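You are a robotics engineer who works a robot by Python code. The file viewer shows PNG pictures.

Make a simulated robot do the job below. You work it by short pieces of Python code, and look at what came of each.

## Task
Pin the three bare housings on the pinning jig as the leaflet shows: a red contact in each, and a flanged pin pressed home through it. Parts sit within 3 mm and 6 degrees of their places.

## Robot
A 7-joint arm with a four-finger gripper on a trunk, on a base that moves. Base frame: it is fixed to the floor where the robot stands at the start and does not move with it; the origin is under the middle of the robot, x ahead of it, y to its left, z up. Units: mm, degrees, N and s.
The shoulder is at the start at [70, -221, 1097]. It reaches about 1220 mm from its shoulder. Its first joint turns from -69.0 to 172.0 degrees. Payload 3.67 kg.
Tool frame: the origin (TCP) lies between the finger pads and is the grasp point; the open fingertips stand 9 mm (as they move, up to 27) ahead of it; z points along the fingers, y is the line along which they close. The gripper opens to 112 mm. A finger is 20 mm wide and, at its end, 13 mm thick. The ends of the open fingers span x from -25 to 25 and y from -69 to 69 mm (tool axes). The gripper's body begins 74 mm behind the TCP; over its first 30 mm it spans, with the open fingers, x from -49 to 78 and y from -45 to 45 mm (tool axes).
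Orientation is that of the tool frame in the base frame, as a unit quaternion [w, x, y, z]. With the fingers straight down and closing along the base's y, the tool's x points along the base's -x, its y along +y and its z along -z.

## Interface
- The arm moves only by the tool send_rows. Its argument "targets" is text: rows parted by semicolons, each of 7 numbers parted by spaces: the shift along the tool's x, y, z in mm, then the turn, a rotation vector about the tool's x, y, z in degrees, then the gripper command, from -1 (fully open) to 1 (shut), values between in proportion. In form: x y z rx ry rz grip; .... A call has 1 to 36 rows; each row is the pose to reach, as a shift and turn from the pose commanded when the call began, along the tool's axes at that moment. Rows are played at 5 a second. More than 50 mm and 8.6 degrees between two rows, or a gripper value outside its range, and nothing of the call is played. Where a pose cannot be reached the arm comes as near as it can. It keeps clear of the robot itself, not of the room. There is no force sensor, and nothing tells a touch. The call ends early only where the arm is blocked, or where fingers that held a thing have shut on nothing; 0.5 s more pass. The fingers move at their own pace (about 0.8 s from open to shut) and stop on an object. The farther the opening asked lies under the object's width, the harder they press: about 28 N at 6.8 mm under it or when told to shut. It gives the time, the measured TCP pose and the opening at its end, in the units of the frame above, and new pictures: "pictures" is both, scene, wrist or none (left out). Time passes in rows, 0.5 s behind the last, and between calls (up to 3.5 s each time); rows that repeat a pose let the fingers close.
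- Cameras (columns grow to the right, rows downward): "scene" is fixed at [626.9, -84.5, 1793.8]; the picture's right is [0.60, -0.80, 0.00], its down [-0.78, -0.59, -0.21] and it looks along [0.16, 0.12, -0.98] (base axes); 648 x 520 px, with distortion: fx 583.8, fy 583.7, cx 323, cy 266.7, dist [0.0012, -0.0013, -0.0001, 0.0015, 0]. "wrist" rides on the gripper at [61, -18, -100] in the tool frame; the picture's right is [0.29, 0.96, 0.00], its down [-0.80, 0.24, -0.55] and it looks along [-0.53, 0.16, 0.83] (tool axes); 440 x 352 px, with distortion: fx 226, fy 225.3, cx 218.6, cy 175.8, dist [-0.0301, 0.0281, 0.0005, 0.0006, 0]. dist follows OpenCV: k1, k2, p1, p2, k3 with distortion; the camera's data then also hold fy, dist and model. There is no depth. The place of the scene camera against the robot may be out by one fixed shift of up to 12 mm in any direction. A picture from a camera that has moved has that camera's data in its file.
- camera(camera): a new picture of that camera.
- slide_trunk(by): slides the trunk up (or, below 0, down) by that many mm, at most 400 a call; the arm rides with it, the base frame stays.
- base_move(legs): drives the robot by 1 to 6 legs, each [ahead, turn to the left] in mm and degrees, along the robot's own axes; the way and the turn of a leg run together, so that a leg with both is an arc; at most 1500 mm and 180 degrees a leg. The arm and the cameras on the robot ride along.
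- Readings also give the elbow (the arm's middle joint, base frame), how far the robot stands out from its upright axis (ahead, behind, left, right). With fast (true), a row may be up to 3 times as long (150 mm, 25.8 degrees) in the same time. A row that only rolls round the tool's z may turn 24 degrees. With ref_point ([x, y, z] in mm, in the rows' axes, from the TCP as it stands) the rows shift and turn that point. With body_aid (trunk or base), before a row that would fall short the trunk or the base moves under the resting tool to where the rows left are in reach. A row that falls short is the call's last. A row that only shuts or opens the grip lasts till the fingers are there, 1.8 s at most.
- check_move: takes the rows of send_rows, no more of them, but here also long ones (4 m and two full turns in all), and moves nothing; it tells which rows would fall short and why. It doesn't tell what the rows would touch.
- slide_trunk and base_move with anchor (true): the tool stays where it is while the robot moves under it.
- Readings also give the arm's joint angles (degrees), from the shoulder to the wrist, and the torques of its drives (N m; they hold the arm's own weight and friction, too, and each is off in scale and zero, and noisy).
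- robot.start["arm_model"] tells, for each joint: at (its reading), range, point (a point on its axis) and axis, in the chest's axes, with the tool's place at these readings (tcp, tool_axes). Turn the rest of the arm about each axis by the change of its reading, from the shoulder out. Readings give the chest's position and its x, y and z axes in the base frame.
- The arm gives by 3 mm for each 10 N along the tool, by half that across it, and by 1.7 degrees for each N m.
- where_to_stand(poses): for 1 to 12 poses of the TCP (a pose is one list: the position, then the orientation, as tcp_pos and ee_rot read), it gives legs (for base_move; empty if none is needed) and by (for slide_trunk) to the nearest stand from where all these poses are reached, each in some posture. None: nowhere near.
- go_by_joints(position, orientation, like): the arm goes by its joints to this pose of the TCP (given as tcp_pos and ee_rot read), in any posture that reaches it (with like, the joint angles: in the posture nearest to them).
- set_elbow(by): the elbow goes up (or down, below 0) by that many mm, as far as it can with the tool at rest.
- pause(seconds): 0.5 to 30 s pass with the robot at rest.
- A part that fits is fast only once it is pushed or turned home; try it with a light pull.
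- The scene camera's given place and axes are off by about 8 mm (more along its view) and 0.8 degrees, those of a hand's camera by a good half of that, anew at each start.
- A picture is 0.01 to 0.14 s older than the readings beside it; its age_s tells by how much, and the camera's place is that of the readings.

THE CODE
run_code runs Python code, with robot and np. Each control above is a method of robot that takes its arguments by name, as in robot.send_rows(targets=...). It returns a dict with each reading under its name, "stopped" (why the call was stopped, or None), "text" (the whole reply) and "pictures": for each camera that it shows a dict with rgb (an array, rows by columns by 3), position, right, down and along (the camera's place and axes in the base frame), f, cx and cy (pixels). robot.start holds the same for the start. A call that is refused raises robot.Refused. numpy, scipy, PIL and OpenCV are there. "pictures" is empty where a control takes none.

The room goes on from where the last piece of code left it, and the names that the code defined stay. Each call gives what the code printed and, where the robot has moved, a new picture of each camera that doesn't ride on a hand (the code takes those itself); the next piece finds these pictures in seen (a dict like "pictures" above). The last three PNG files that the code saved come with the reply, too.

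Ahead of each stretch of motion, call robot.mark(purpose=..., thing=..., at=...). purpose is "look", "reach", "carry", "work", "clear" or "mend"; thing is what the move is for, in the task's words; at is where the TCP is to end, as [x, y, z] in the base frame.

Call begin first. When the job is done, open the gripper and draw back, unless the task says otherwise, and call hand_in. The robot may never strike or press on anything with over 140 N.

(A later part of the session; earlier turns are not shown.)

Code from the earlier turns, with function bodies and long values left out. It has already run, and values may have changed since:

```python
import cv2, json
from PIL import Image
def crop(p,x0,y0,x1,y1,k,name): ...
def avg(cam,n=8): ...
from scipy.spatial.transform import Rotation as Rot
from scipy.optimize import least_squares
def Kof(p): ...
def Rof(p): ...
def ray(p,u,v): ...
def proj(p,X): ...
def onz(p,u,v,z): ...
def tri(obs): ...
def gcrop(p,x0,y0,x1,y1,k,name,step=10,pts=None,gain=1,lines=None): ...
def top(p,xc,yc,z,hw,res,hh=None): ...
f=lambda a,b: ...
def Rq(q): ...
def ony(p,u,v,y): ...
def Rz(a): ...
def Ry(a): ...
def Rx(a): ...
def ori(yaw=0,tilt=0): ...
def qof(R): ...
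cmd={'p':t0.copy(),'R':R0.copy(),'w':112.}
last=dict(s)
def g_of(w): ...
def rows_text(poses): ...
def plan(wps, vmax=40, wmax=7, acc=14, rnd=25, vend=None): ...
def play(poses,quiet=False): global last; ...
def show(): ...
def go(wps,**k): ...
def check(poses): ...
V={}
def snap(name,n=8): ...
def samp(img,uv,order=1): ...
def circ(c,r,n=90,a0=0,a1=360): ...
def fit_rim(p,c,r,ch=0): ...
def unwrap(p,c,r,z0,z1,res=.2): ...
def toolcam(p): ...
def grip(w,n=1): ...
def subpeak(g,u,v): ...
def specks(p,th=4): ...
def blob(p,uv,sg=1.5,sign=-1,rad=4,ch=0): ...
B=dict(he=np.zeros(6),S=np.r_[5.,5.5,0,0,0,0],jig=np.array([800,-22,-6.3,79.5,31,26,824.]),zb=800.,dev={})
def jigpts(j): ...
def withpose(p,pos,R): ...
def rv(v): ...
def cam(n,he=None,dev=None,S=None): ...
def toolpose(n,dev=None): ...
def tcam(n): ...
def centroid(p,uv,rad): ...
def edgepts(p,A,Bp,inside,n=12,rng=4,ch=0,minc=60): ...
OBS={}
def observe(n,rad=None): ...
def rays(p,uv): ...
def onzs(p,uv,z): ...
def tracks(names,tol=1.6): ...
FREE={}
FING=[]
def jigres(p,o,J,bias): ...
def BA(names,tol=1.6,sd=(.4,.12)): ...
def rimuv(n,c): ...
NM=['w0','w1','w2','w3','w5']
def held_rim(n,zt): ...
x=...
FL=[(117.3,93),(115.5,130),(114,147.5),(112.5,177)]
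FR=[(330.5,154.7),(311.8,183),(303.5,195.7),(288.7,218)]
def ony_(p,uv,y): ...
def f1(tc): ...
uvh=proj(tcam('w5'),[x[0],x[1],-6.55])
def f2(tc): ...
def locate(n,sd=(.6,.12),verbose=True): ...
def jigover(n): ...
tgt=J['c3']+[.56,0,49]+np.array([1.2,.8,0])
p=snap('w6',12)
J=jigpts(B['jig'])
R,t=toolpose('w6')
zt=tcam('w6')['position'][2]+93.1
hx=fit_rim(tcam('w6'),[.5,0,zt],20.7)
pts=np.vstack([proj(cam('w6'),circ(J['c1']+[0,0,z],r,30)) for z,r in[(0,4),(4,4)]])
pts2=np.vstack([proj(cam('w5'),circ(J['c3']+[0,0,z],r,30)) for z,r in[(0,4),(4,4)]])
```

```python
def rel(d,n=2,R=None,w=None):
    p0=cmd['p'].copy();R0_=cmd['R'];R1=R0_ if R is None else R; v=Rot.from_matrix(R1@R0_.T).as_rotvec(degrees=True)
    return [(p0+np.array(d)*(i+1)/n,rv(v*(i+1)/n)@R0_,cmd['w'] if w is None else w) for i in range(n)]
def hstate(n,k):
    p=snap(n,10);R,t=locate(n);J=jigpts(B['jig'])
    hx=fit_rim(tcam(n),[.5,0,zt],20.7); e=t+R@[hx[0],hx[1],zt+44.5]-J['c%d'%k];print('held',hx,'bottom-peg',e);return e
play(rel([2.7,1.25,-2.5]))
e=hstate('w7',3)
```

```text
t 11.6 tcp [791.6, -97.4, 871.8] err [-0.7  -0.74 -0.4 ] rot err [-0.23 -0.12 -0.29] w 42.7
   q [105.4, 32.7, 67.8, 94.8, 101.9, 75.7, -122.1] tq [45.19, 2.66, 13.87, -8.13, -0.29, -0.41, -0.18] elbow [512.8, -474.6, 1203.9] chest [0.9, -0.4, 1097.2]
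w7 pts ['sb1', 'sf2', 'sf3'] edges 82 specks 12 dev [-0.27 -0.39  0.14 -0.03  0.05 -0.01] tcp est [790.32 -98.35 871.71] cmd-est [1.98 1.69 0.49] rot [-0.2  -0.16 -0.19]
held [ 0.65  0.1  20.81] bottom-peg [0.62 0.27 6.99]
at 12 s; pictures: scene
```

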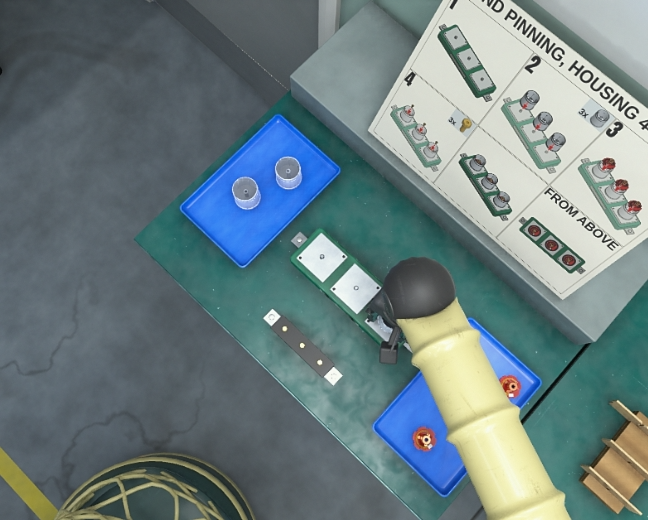

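```python
p0=cmd['p']+[-.55,-.25,0]
play([(p0+[0,0,-d],cmd['R'],30) for d in(1.5,4,6.5,9)])
e=hstate('w8',3)
gcrop(V['w8'],150,60,310,220,7,'a.png',pts=proj(cam('w8'),circ(jigpts(B['jig'])['c3'],22)))
```

```text
t 12.6 tcp [790.4, -99.2, 865.0] err [-1.35 -2.29  1.8 ] rot err [-0.11 -0.11 -0.29] w 42.7
   q [105.0, 32.7, 67.5, 94.8, 101.6, 75.2, -122.0] tq [41.32, -0.38, 12.65, -5.64, -0.16, -0.55, -0.17] elbow [514.7, -476.0, 1198.8] chest [0.6, -0.6, 1097.3]
w8 pts ['sb1', 'sf2'] edges 77 specks 12 dev [ 0.9   0.43  0.85 -0.02  0.02  0.01] tcp est [790.07 -99.13 864.6 ] cmd-est [ 1.68  2.22 -1.4 ] rot [-0.17 -0.17 -0.2 ]
held [ 0.48  0.12 20.78] bottom-peg [ 0.54 -0.47 -0.11]
at 13 s; pictures: scene, a.png
```

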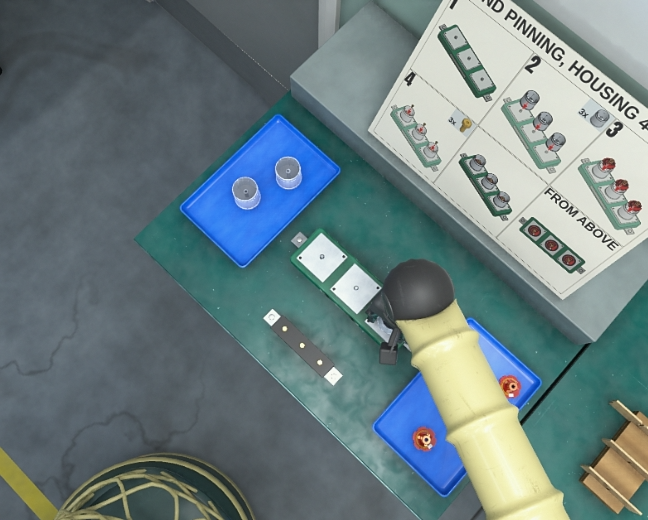

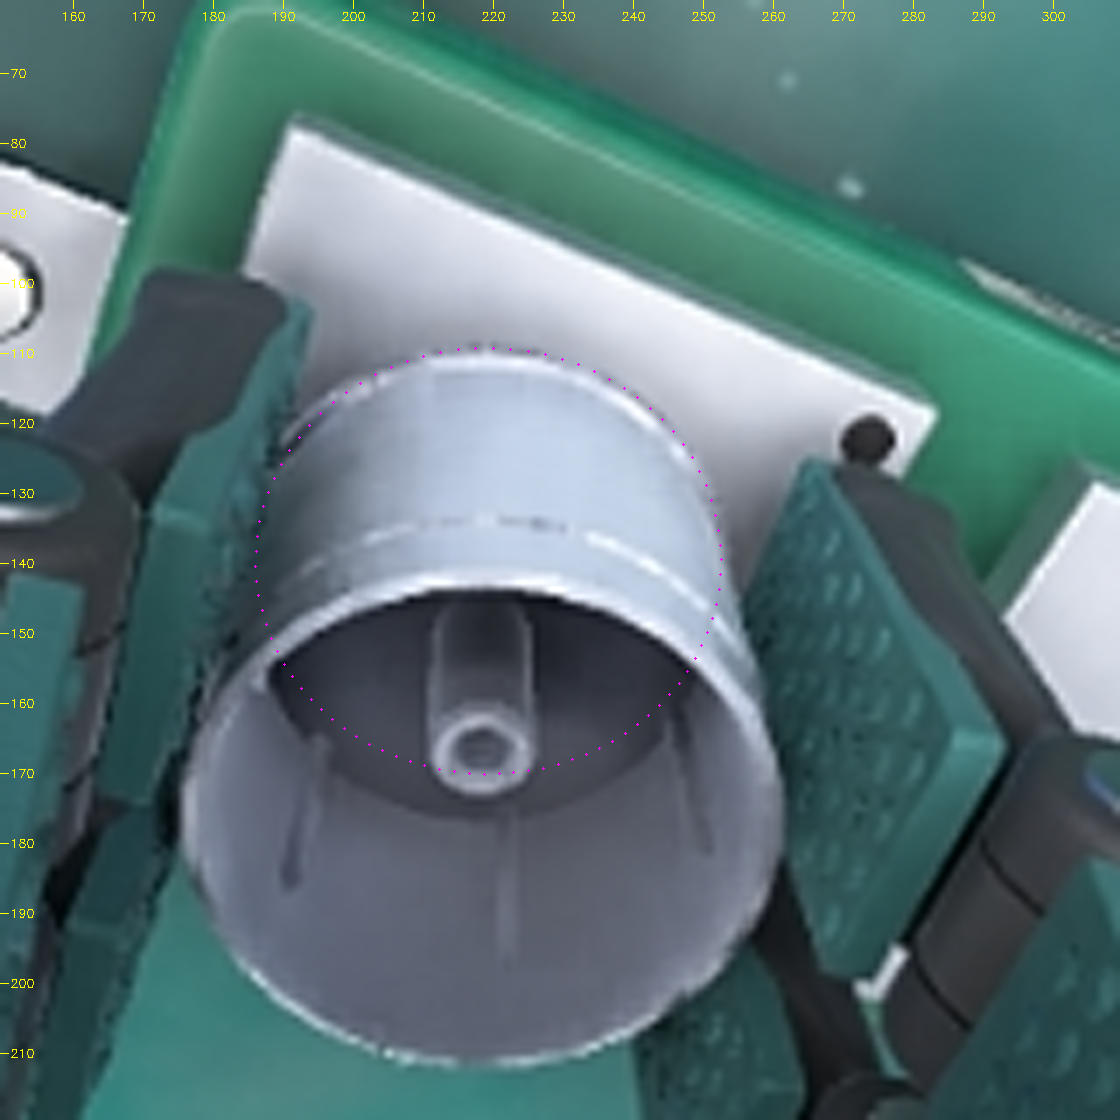

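```python
robot.mark(purpose='work',thing='first housing',at=list(cmd['p']))
p0=cmd['p'].copy()
play([(p0+[0,0,-d],cmd['R'],30) for d in(2.5,5)])
e=hstate('w9',3)
play([(p0+[0,0,d],cmd['R'],30) for d in(0,4)])
e=hstate('w10',3)
```

```text
t 13.2 tcp [790.3, -99.1, 864.9] err [-1.45 -2.19  6.7 ] rot err [ 0.   -0.23 -0.29] w 42.7
   q [104.9, 32.7, 67.6, 94.7, 101.6, 75.1, -122.1] tq [37.53, -0.9, 9.82, -4.98, 0.18, -0.99, -0.23] elbow [514.7, -476.0, 1198.8] chest [-0.2, -0.2, 1098.4]
w9 pts ['sb1', 'sf2'] edges 76 specks 12 dev [ 0.19  0.19 -0.65  0.01  0.06 -0.02] tcp est [790.03 -98.98 864.58] cmd-est [ 1.72  2.08 -6.38] rot [-0.05 -0.18 -0.19]
held [ 0.43  0.09 20.76] bottom-peg [ 0.55 -0.27 -0.14]
t 14.1 tcp [789.8, -99.2, 866.7] err [-1.95 -2.29 -0.5 ] rot err [-0.23 -0.   -0.4 ] w 42.7
   q [105.2, 32.8, 67.5, 95.0, 101.7, 75.3, -121.9] tq [45.41, 1.13, 15.75, -7.98, -0.32, -0.23, -0.2] elbow [511.2, -473.3, 1207.2] chest [-0.2, -0.9, 1098.1]
w10 pts ['sb1', 'sf2'] edges 77 specks 12 dev [-0.78  0.08  0.39 -0.02  0.1  -0.02] tcp est [789.22 -98.97 866.33] cmd-est [2.53 2.07 0.87] rot [-0.21 -0.18 -0.16]
held [ 0.32  0.08 20.75] bottom-peg [-0.15 -0.38  1.62]
at 14 s; pictures: scene
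```

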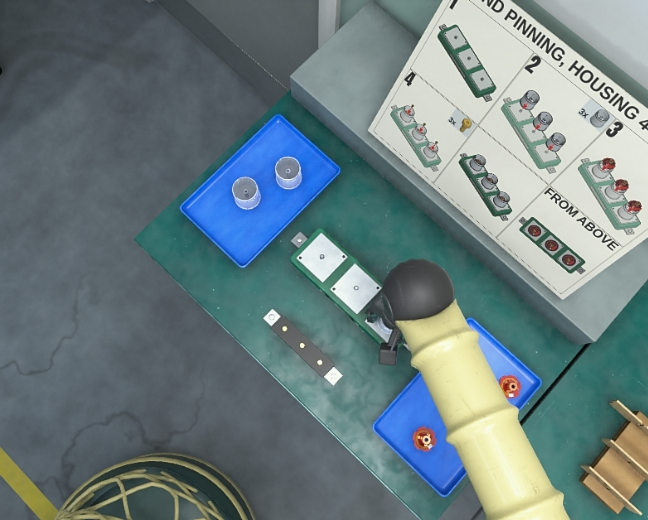

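```python
play([(p0+[0,0,d],cmd['R'],30) for d in(1.5,0)]+[(p0,cmd['R'],62)])
robot.mark(purpose='reach',thing='second housing',at=[817.5,230.5,841])
go([(p0+[0,0,58],ori(0),66),([812,150,921],ori(-5),72),([818,230.5,890],ori(-6),72)],rnd=25)
p=snap('w11',10);locate('w11')
x=fit_rim(cam('w11'),[817.2,230,845.9],20.7);print(x)
gcrop(p,0,0,440,352,2,'a.png',20,pts=proj(cam('w11'),circ([x[0],x[1],845.9],x[2])))
x3=fit_rim(cam('w11'),[890.5,195,845.9],20.7);print(x3)
Image.fromarray(np.vstack([unwrap(cam('w11'),x,19.3,798,850),unwrap(cam('w11'),x3,19.3,798,850)])).save('b.png')
```

```text
t 14.9 tcp [789.5, -98.7, 862.8] err [-2.25 -1.79 -0.4 ] rot err [-0.23 -0.   -0.4 ] w 61.4
   q [104.9, 32.7, 67.4, 95.0, 101.5, 75.1, -121.9] tq [47.07, 1.08, 14.18, -7.96, -0.04, -0.16, -0.02] elbow [514.8, -475.5, 1204.2] chest [-0.1, -0.9, 1098.2]
t 18.0 tcp [817.2, 229.7, 890.0] err [-0.8 -0.8  0. ] rot err [ 0.01  0.23 -0.07] w 71.6
   q [101.7, -0.6, 72.8, 67.1, 107.9, 79.2, -109.7] tq [49.72, 8.64, 12.22, -8.6, -0.32, -0.34, -0.12] elbow [580.4, -179.3, 1191.1] chest [0.0, 0.0, 1096.5]
w11 pts [] edges 10 specks 5 dev [ 0.5  -0.27  0.56 -0.05 -0.04  0.03] tcp est [817.66 229.75 890.  ] cmd-est [0.34 0.75 0.  ] rot [-0.15  0.    0.07]
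[816.85 230.26  20.82]
[890.78 195.26  20.81]
at 18 s; pictures: scene, a.png, b.png
```

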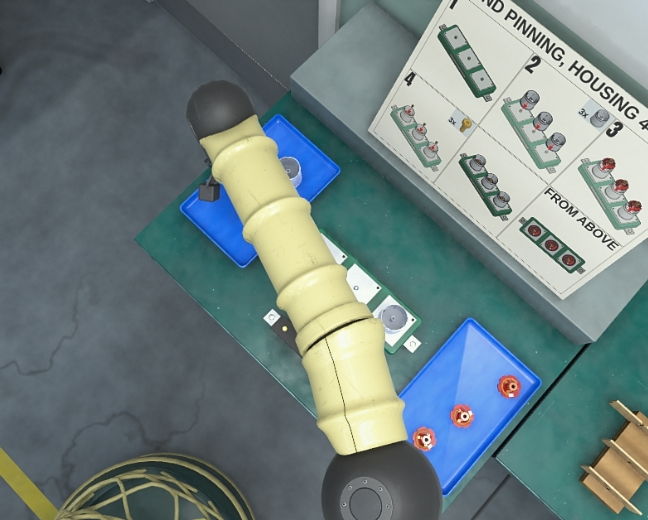

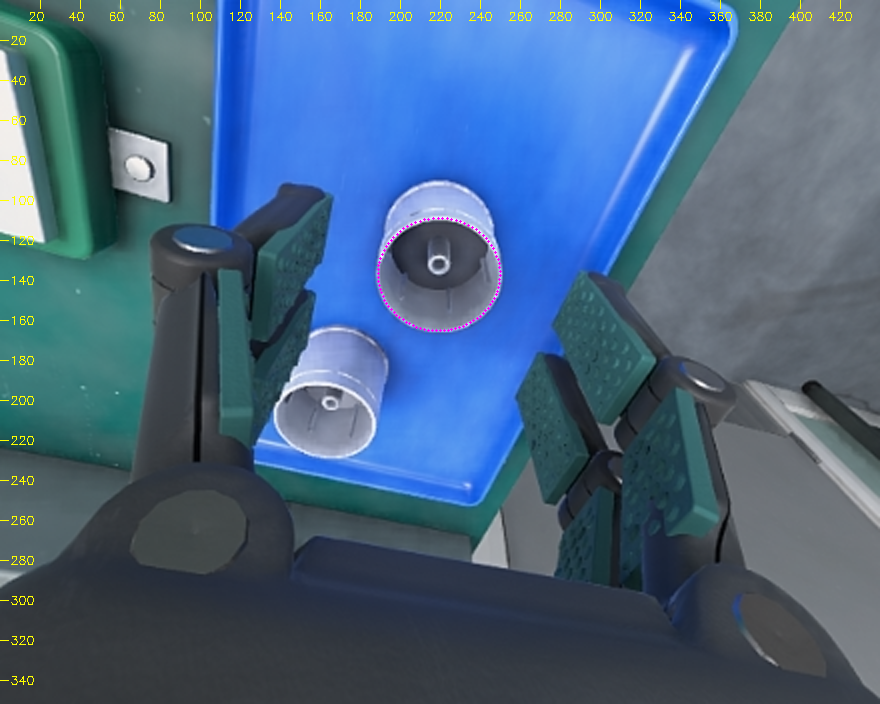

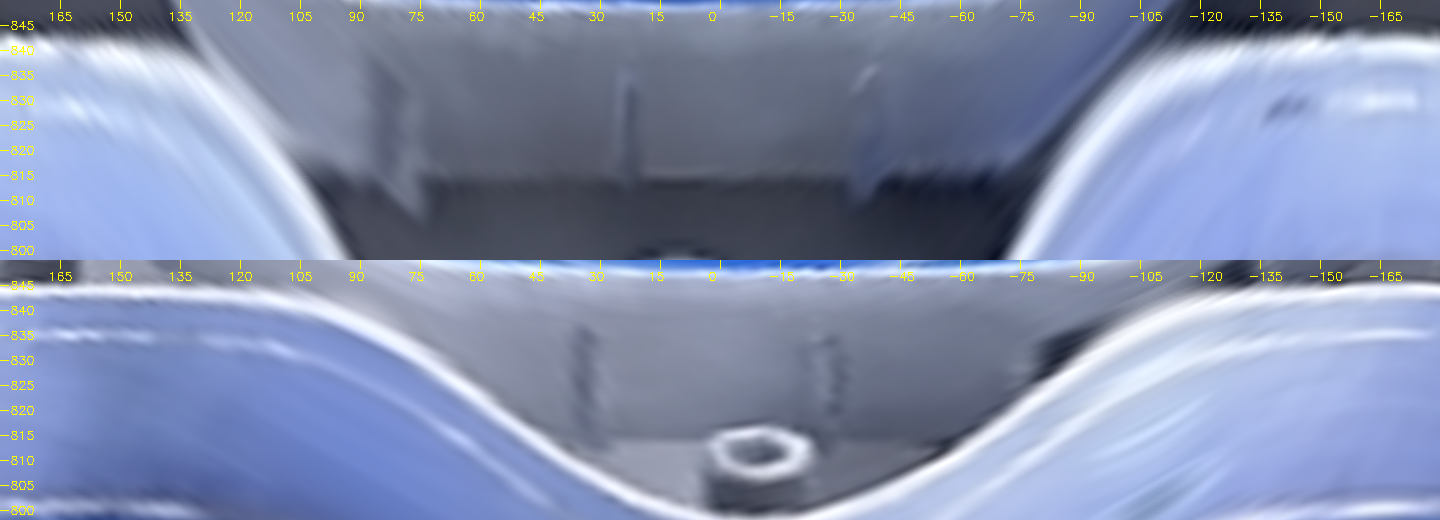

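```python
g=np.array([818.2,231.3,840.6])
play(plan([(g,ori(-6),64)])+[(g,ori(-6),30)])
p=snap('w12',10);locate('w12')
hx=fit_rim(tcam('w12'),[.5,0,zt],20.7);print(hx,fit_rim(cam('w12'),[817,230,845.9],20.7))
if abs(last['grip_width']-42.7)<1.5:
    J=jigpts(B['jig']);tgt=J['c2']+[hx[0],0,46.5]+np.array([1.8,1.8,0.3])
    robot.mark(purpose='carry',thing='second housing',at=list(tgt-[0,0,8]))
    go([(g+[0,0,52],ori(-6),30),(tgt+[0,0,20],ori(-5),30),(tgt,ori(-5),30)],rnd=25,vend=8)
    e=hstate('w13',2)
    gcrop(V['w13'],0,0,440,352,3,'a.png',20,pts=jigover('w13'))
```

```text
t 19.8 tcp [818.5, 229.6, 840.2] err [ 0.3 -1.7 -0.4] rot err [ 0.01  0.23 -0.07] w 42.9
   q [98.8, -1.0, 71.3, 66.8, 106.0, 76.5, -109.4] tq [49.53, 6.56, 11.68, -9.85, -0.13, -0.19, -0.05] elbow [584.0, -177.6, 1163.5] chest [0.0, -0.2, 1096.5]
w12 pts [] edges 0 specks 2 dev [ 0.66 -0.44  0.15 -0.02  0.    0.02] tcp est [817.71 230.44 839.9 ] cmd-est [0.49 0.86 0.7 ] rot [-0.2   0.11  0.06]
[ 0.44 -0.01 20.93] [817.14 230.45  20.88]
t 22.7 tcp [797.9, -20.9, 873.8] err [-1.75 -1.65  0.97] rot err [ 0.11 -0.   -0.16] w 42.9
   q [104.4, 25.5, 69.2, 90.9, 103.2, 75.6, -113.5] tq [47.55, 3.26, 14.81, -8.27, -0.17, -0.26, 0.11] elbow [543.1, -414.6, 1205.5] chest [0.0, -0.4, 1096.5]
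w13 pts ['sf1', 'sf2', 'sf3'] edges 66 specks 15 dev [-0.29 -0.47  0.88  0.   -0.03 -0.05] tcp est [796.71 -21.6  872.69] cmd-est [2.94 2.35 0.14] rot [ 0.01 -0.13 -0.03]
held [ 0.36 -0.04 20.97] bottom-peg [-0.98 -0.54  7.98]
at 23 s; pictures: scene, a.png
```

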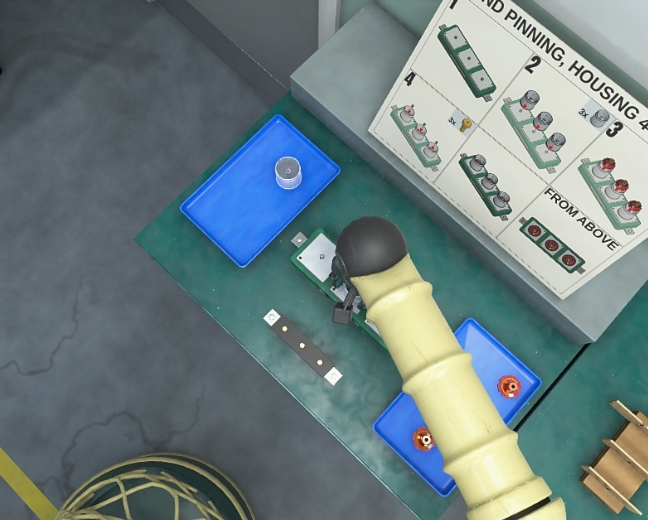

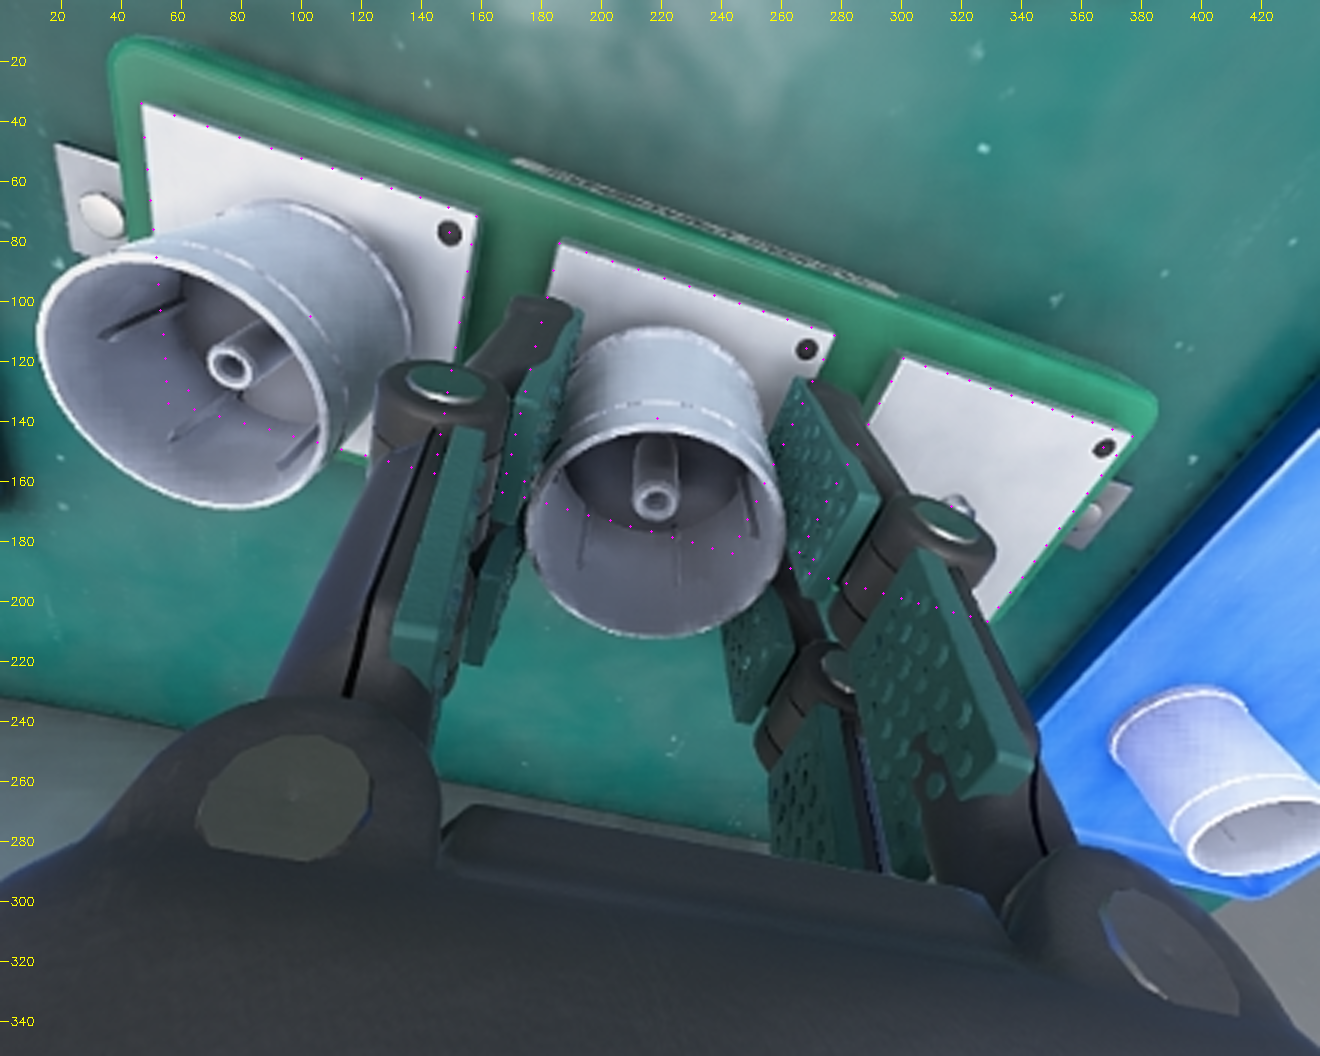

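```python
print('first housing vs peg',fit_rim(cam('w13'),J['c3']+[0,0,44.5],20.7)[:2]-J['c3'][:2])
p0=cmd['p']+[-e[0],-e[1],0]
play([(p0+[0,0,-d],cmd['R'],30) for d in(1,3,6,9,12)])
e=hstate('w14',2)
gcrop(V['w14'],150,60,310,220,5,'a.png',pts=proj(cam('w14'),circ(jigpts(B['jig'])['c2'],22)))
```

```text
first housing vs peg [-0.23 -0.38]
t 23.9 tcp [799.4, -20.4, 862.3] err [-1.23 -1.69  1.47] rot err [-0.11  0.   -0.27] w 42.9
   q [103.8, 25.2, 68.9, 90.5, 102.8, 75.2, -113.5] tq [43.09, 3.87, 9.92, -6.63, -0.24, -0.45, -0.27] elbow [542.3, -410.0, 1201.1] chest [-0.5, -0.3, 1096.6]
w14 pts ['sf1', 'sf2', 'sf3'] edges 61 specks 13 dev [ 0.52 -0.18  0.4   0.03  0.03 -0.02] tcp est [798.26 -20.58 863.82] cmd-est [ 2.36  1.88 -2.99] rot [-0.04 -0.09 -0.05]
held [ 0.35 -0.03 20.97] bottom-peg [ 0.55  0.44 -0.9 ]
at 24 s; pictures: scene, a.png
```

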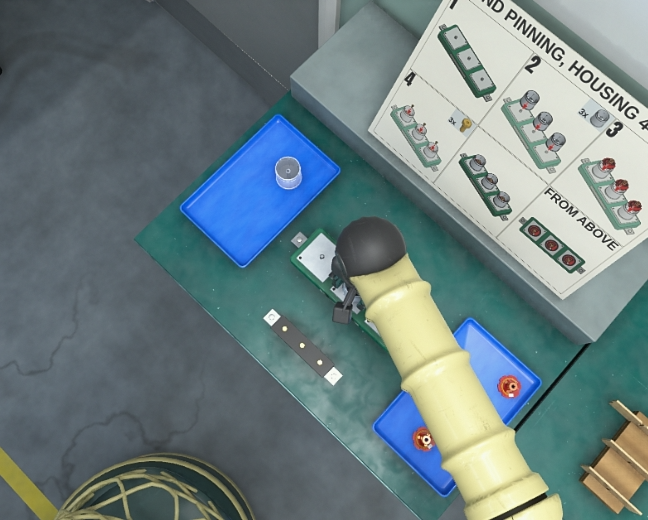

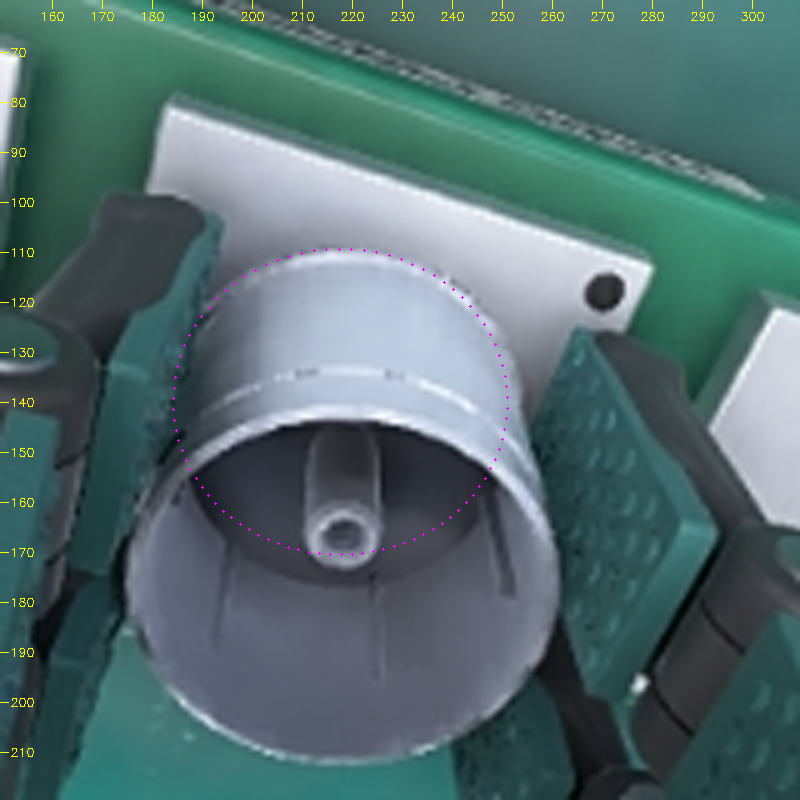

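```python
robot.mark(purpose='clear',thing='second housing',at=list(cmd['p']+[0,0,55]))
p0=cmd['p']+[0,0,2]
play([(p0,cmd['R'],30),(p0,cmd['R'],62)],quiet=True)
robot.mark(purpose='reach',thing='third housing',at=[891.5,196,841])
go([(p0+[0,0,56],ori(-5),66),([870,145,915],ori(2),72),([891.6,196,890],ori(3),72)],rnd=22)
p=snap('w15',10);locate('w15')
x=fit_rim(cam('w15'),[890.6,195,845.9],20.7);print(x)
gcrop(p,0,0,440,352,2,'a.png',20,pts=proj(cam('w15'),circ([x[0],x[1],845.9],x[2])))
Image.fromarray(unwrap(cam('w15'),x,19.3,798,850)).save('b.png')
```

```text
t 27.2 tcp [892.2, 194.2, 889.7] err [ 0.6 -1.8 -0.3] rot err [-0.11 -0.   -0.36] w 70.9
   q [99.2, -1.7, 73.4, 55.1, 107.4, 81.8, -128.5] tq [53.61, 7.7, 10.83, -8.63, 0.03, -0.34, -0.21] elbow [585.1, -170.6, 1169.7] chest [0.0, -0.2, 1096.5]
w15 pts [] edges 0 specks 2 dev [ 0.09  0.41 -0.15  0.04 -0.01  0.  ] tcp est [890.73 194.38 891.79] cmd-est [ 0.87  1.62 -1.79] rot [-0.01 -0.06 -0.2 ]
[890.92 196.24  21.1 ]
at 27 s; pictures: scene, a.png, b.png
```

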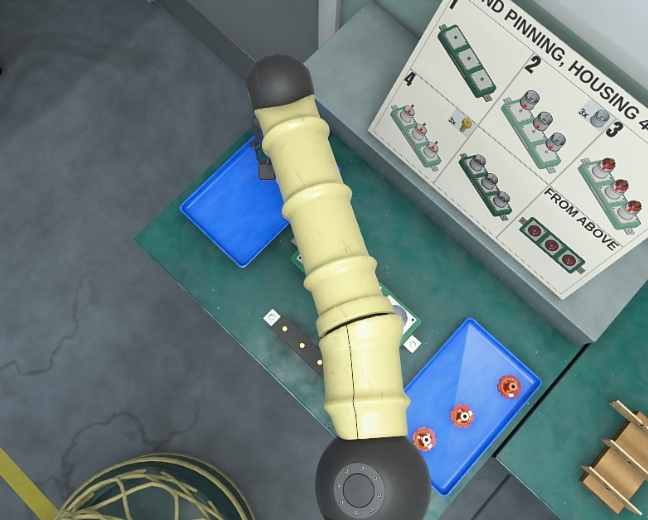

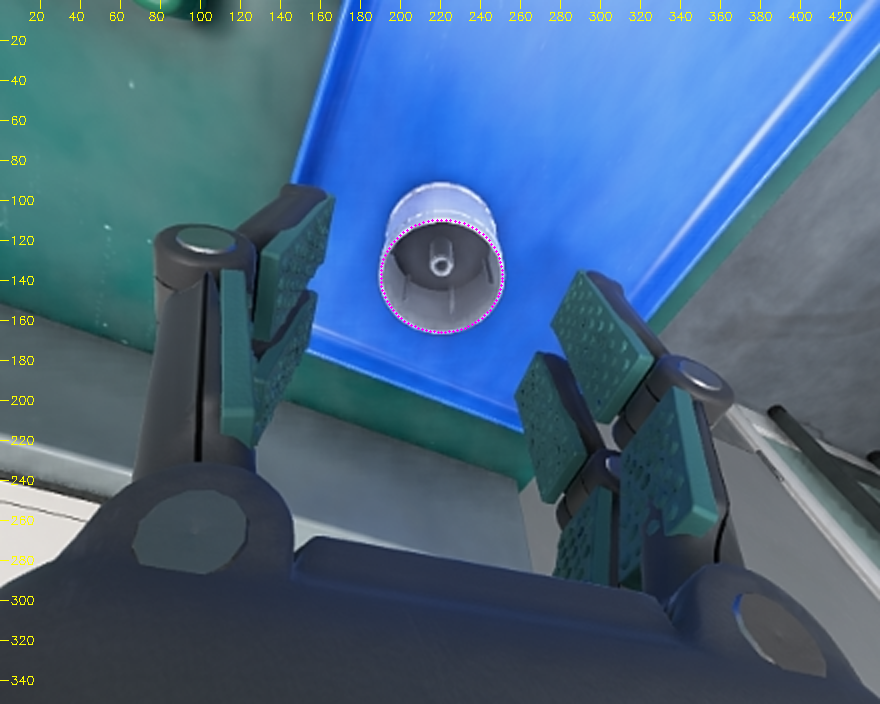

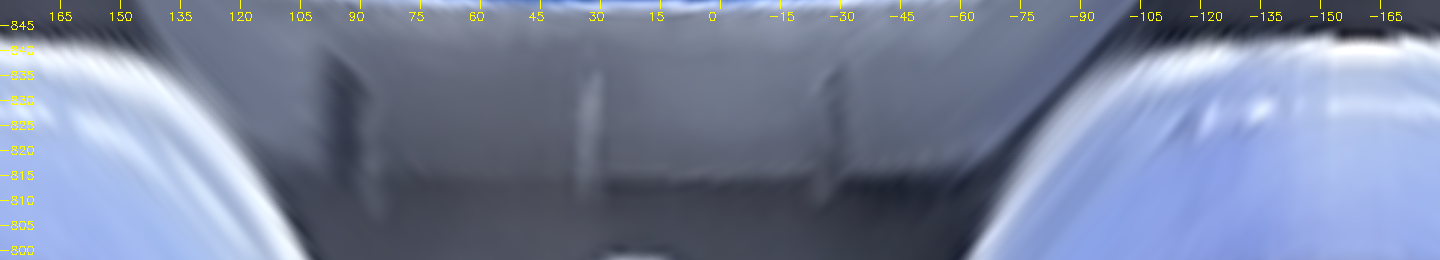

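```python
g=np.array([891.9,197.3,840.6])
play(plan([(g,ori(3),64)])+[(g,ori(3),30)])
p=snap('w16',10);locate('w16')
hx=fit_rim(tcam('w16'),[.5,0,zt],20.7);print(hx)
if abs(last['grip_width']-42.7)<1.5:
    tgt=J['c1']+[hx[0],0,46.5]+np.array([2.3,1.9,0])
    robot.mark(purpose='carry',thing='third housing',at=list(tgt-[0,0,8]))
    go([(g+[0,0,52],ori(3),30),(tgt+[0,0,20],ori(-5.8),30),(tgt,ori(-5.8),30)],rnd=25,vend=8)
    e=hstate('w17',1)
    gcrop(V['w17'],0,0,440,352,3,'a.png',20,pts=jigover('w17'))
```

```text
t 29.0 tcp [892.6, 194.2, 840.9] err [ 0.7 -3.1  0.3] rot err [-0.    0.11 -0.14] w 42.4
   q [96.3, -2.0, 72.2, 54.7, 105.8, 79.2, -128.7] tq [51.91, 7.2, 9.56, -9.54, -0.13, -0.29, -0.06] elbow [586.9, -170.1, 1141.6] chest [0.0, -0.2, 1096.5]
w16 pts [] edges 0 specks 3 dev [ 0.08 -0.3   1.03 -0.06 -0.02  0.03] tcp est [891.8  193.82 841.06] cmd-est [ 0.1   3.48 -0.46] rot [-0.08 -0.15  0.03]
[ 0.42 -0.02 20.77]
t 31.3 tcp [807.2, 58.0, 873.0] err [-1.18 -0.45  0.47] rot err [0.13 0.34 0.07] w 42.4
   q [103.6, 17.3, 69.8, 84.5, 105.3, 75.7, -111.4] tq [48.69, 5.45, 13.91, -9.74, -0.24, -0.33, 0.01] elbow [566.2, -343.4, 1203.9] chest [0.7, -0.7, 1098.0]
w17 pts ['sf1', 'sf2'] edges 44 specks 11 dev [ 0.49 -0.73  0.2  -0.05 -0.   -0.05] tcp est [807.06  57.03 872.9 ] cmd-est [ 1.33  1.43 -0.38] rot [-0.05  0.27  0.21]
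held [ 0.31 -0.08 20.83] bottom-peg [0.89 0.39 8.19]
at 31 s; pictures: scene, a.png
```

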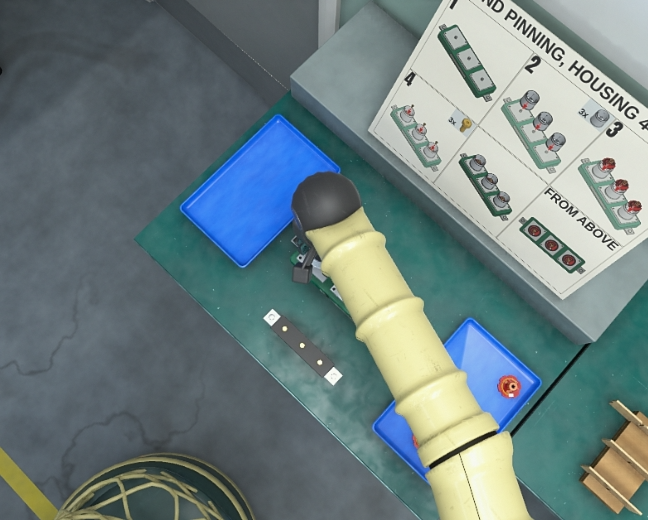

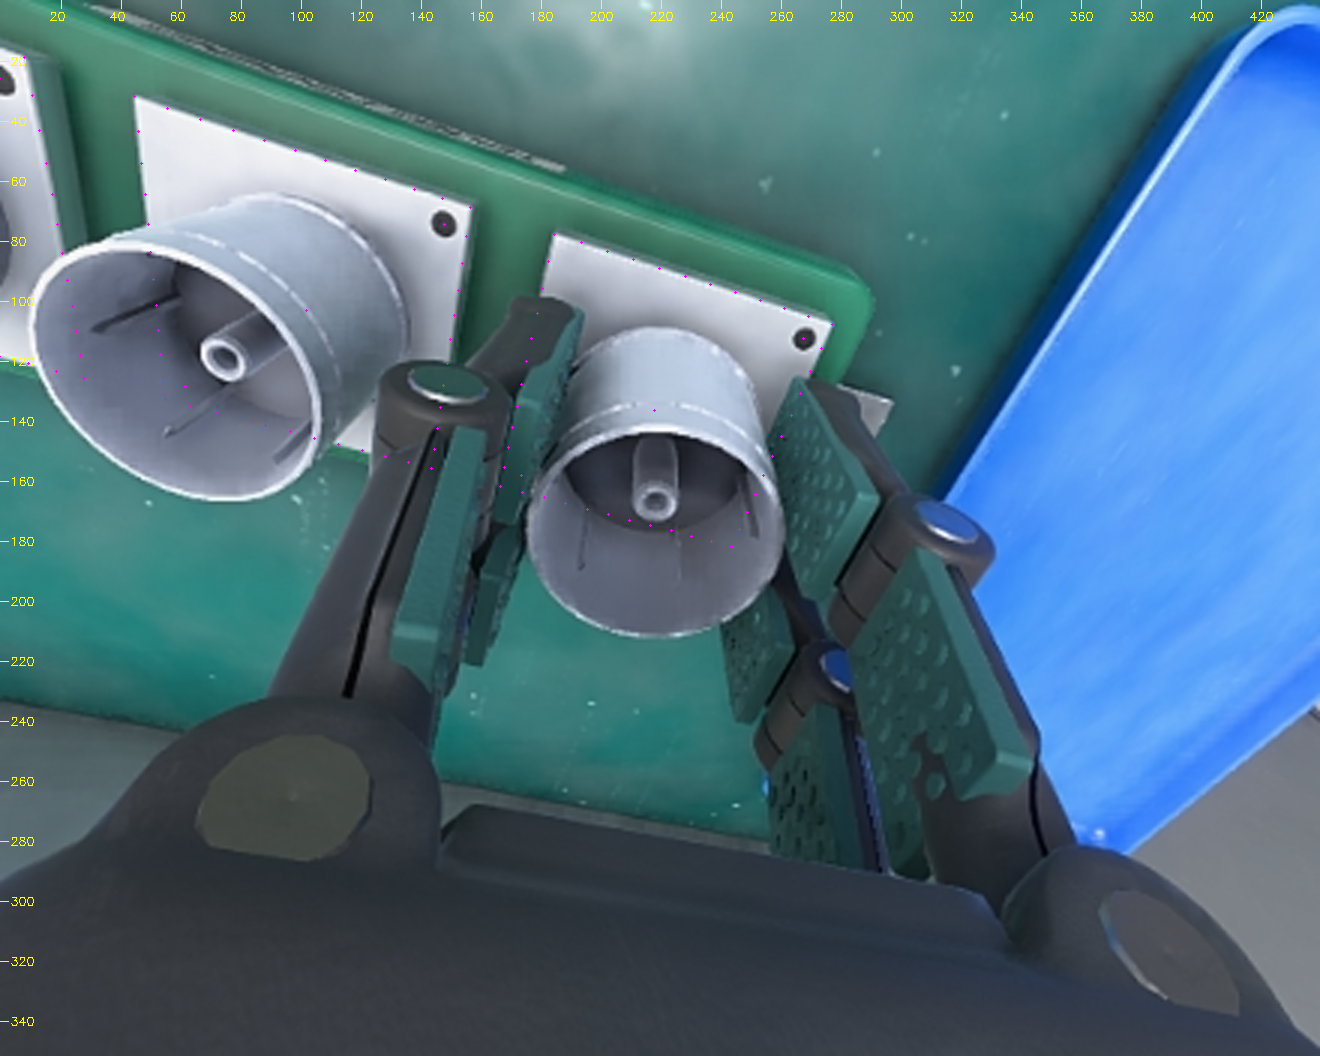

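```python
print('second housing vs peg',fit_rim(cam('w17'),J['c2']+[0,0,44.5],20.7)[:2]-J['c2'][:2])
p0=cmd['p']+[-e[0],-e[1],0]
play([(p0+[0,0,-d],cmd['R'],30) for d in(1,3,6,9,12)])
e=hstate('w18',1)
gcrop(V['w18'],150,60,310,220,5,'a.png',pts=proj(cam('w18'),circ(jigpts(B['jig'])['c1'],22)))
NM+=['w8','w11','w13','w14','w15','w16','w17','w18']
FREE['h2'][1].append(rimuv('w11',FREE['h2'][0]));FREE['h3'][1].extend([rimuv(n,FREE['h3'][0]) for n in('w11','w15')])
BA(NM,1.3,sd=(.55,.08));J=jigpts(B['jig'])
Sc=cam('S')
for k,uv,z in [('c1',(424,438.7),803),('c2',(461.7,415.7),803),('c3',(508.9,386.2),803),('c1t',(426,439.3),823),('c2t',(464.2,416),823),('c3t',(512.7,386),823),('p1',(284.3,328.3),830),('p2',(301.7,345),830),('p3',(319.3,362),830)]: print(k,onz(Sc,*uv,z))
```

```text
second housing vs peg [-0.13 -0.39]
t 32.5 tcp [805.9, 55.9, 865.3] err [-1.59 -2.16  4.77] rot err [0.01 0.23 0.18] w 42.4
   q [103.1, 17.3, 69.4, 84.7, 104.8, 75.2, -111.2] tq [43.68, 4.6, 11.02, -8.29, -0.4, -0.81, -0.16] elbow [566.8, -341.8, 1200.8] chest [1.2, 0.3, 1098.1]
w18 pts ['sf1', 'sf2'] edges 38 specks 10 dev [ 0.25  0.13 -1.22 -0.03 -0.02 -0.06] tcp est [806.06  55.9  864.38] cmd-est [ 1.43  2.16 -3.85] rot [-0.02  0.17  0.21]
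held [ 0.49 -0.06 20.91] bottom-peg [-0.22 -0.68 -0.33]
tracks 47 med 0.17706002613862393 out 0.0033444816053511705
he [ 0.99 -0.43  0.38  0.11  0.15 -0.27] [0.4  0.25 0.7  0.04 0.05 0.07]
S [-3.01 15.53 -5.   -0.56 -0.48  0.17]
jig [797.2  -20.97  -6.02  78.06  30.67  25.99 825.78] [0.45 0.3  0.07 0.1  0.1  0.05 0.74] zb 798.0673375467418 bias [-0.25 -0.06]
w0 [-0.07  0.04 -0.03  0.02  0.01 -0.02] tcp reading-est [-0.09 -0.16 -0.39] cmd-est [-0.09 -0.16 -0.39]
w1 [-0.69  0.6   0.11  0.02  0.02 -0.02] tcp reading-est [1.16 0.2  1.09] cmd-est [ 2.06 -1.    0.69]
w2 [-1.17  0.24 -0.27  0.    0.08  0.06] tcp reading-est [ 0.5  -0.78 -0.36] cmd-est [0.8  0.32 0.44]
w3 [ 0.22 -0.07 -0.13 -0.03 -0.03 -0.  ] tcp reading-est [ 1.44  0.25 -0.06] cmd-est [2.14 1.15 0.64]
w5 [ 0.93  0.16 -0.18 -0.06 -0.05  0.02] tcp reading-est [ 1.06 -0.01  0.5 ] cmd-est [ 0.66  1.79 -0.8 ]
w6 [-0.45  0.02 -0.35  0.01  0.02  0.01] tcp reading-est [ 1.81 -0.21  0.52] cmd-est [2.81 1.89 0.72]
w8 [0.68 0.48 0.7  0.   0.01 0.02] tcp reading-est [ 0.55 -0.13  0.54] cmd-est [ 1.9   2.17 -1.26]
w11 [ 0.28 -0.23  0.23 -0.01 -0.01  0.  ] tcp reading-est [-0.24 -0.08  0.34] cmd-est [0.56 0.72 0.34]
w13 [-0.55 -0.36  0.71  0.01 -0.04 -0.02] tcp reading-est [1.45 0.59 1.27] cmd-est [3.2  2.24 0.3 ]
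w14 [ 0.27 -0.04  0.22  0.03  0.01  0.  ] tcp reading-est [ 1.39  0.05 -1.33] cmd-est [ 2.62  1.74 -2.81]
w15 [ 0.13 -0.15 -1.72  0.02 -0.02  0.01] tcp reading-est [ 1.43  0.38 -0.52] cmd-est [ 0.83  2.18 -0.22]
w16 [-0.09 -0.37  0.56 -0.02  0.    0.01] tcp reading-est [0.98 0.45 0.31] cmd-est [0.28 3.55 0.01]
w17 [ 0.2  -0.61 -0.04 -0.02  0.02 -0.03] tcp reading-est [0.43 0.85 0.33] cmd-est [ 1.61  1.3  -0.14]
w18 [-0.04  0.28 -1.46 -0.02 -0.   -0.03] tcp reading-est [ 0.13 -0.14  1.16] cmd-est [ 1.72  2.02 -3.61]
h1a [752.24 221.7  845.04] [0.64 0.4  1.11]
h1b [763.79 249.23 846.1 ] [0.63 0.37 1.02]
h2 [816.58 230.19 845.68] [0.54 0.34 0.83]
h3 [890.33 195.3  845.68] [0.58 0.35 0.85]
c1 [ 669.34 -256.59  803.  ]
c2 [ 736.55 -284.99  803.  ]
c3 [ 823.27 -320.57  803.  ]
c1t [ 669.6  -255.86  823.  ]
c2t [ 736.31 -284.07  823.  ]
c3t [ 823.24 -320.21  823.  ]
p1 [671.8   31.81 830.  ]
p2 [667.54  -7.54 830.  ]
p3 [663.14 -47.   830.  ]
at 33 s; pictures: scene, a.png
```

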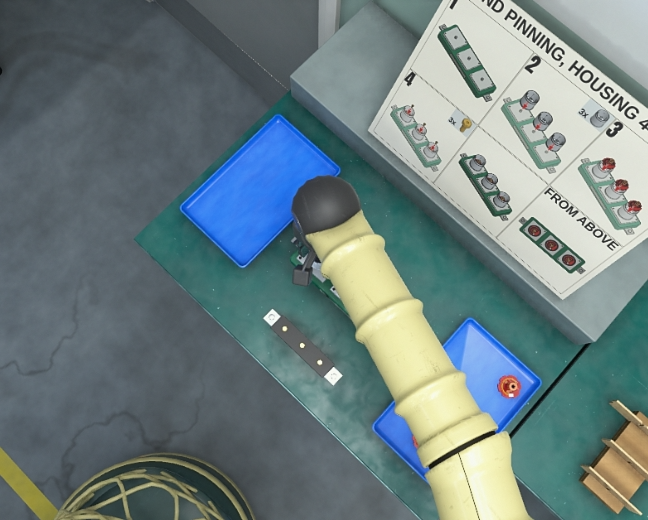

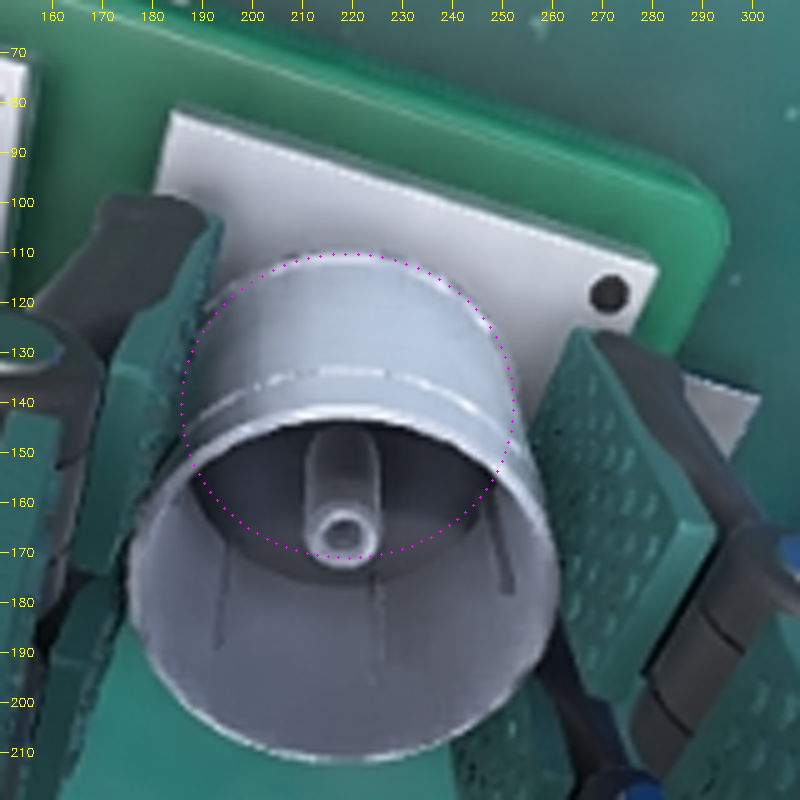

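```python
def onx(p,uv,x):
    d=rays(p,uv);return p['position']+d*((x-p['position'][0])/d[:,0])[:,None]
def sideview(n,x,y0,y1,z0,z1,res=.08,gain=1.4):
    p=tcam(n);Y,Z=np.meshgrid(np.arange(y0,y1,res),np.arange(z0,z1,res))
    uv=proj(p,np.c_[np.full(Y.size,x),Y.ravel(),Z.ravel()]).astype(np.float32)
    im=cv2.remap(p['rgb'],uv[:,0].reshape(Y.shape),uv[:,1].reshape(Y.shape),cv2.INTER_CUBIC)
    im=np.clip(255*(im/255.)**(1/gain),0,255).astype(np.uint8)
    for y in range(int(np.ceil(y0/5))*5,int(y1),5):
        u=int((y-y0)/res);cv2.putText(im,str(y),(u-10,12),0,.4,(255,255,0))
        for z in range(int(np.ceil(z0/5))*5,int(z1),5):
            v=int((z-z0)/res);cv2.circle(im,(u,v),1,(255,255,0),-1);cv2.putText(im,str(z),(2,v+4),0,.4,(255,255,0))
    return im
Image.fromarray(np.hstack([sideview('w0',24.5,-85,-50,-50,20),sideview('w0',24.5,50,85,-50,20),sideview('w0',-5,50,85,-50,20)])).save('a.png')
Image.fromarray(np.hstack([sideview('w4',24.5,-50,-15,-35,35),sideview('w4',24.5,15,50,-35,35),sideview('w2',-5,35,70,-35,35)])).save('b.png')
Sc=cam('S');C0=[(669.4,-256.3),(736.5,-284.6),(823.3,-320.4)]
Image.fromarray(np.hstack([top(Sc,*c,807,25,.1) for c in C0])).save('c.png')
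for c,uv in zip(C0,[(429.6,445.8),(470,412.3),(510.6,394.8)]):
    print([np.degrees(np.arctan2(*(onz(Sc,*uv,z)[:2]-c)[::-1])).round(1) for z in(805,810,815)],[np.linalg.norm(onz(Sc,*uv,z)[:2]-c).round(1) for z in(805,810,815)])
```

```text
[np.float64(-105.4), np.float64(-107.4), np.float64(-109.8)] [np.float64(14.0), np.float64(13.1), np.float64(12.2)]
[np.float64(-31.7), np.float64(-29.0), np.float64(-25.9)] [np.float64(14.7), np.float64(13.6), np.float64(12.5)]
[np.float64(-137.3), np.float64(-143.9), np.float64(-150.6)] [np.float64(14.1), np.float64(14.0), np.float64(14.1)]
at 33 s; pictures: a.png, b.png, c.png
```

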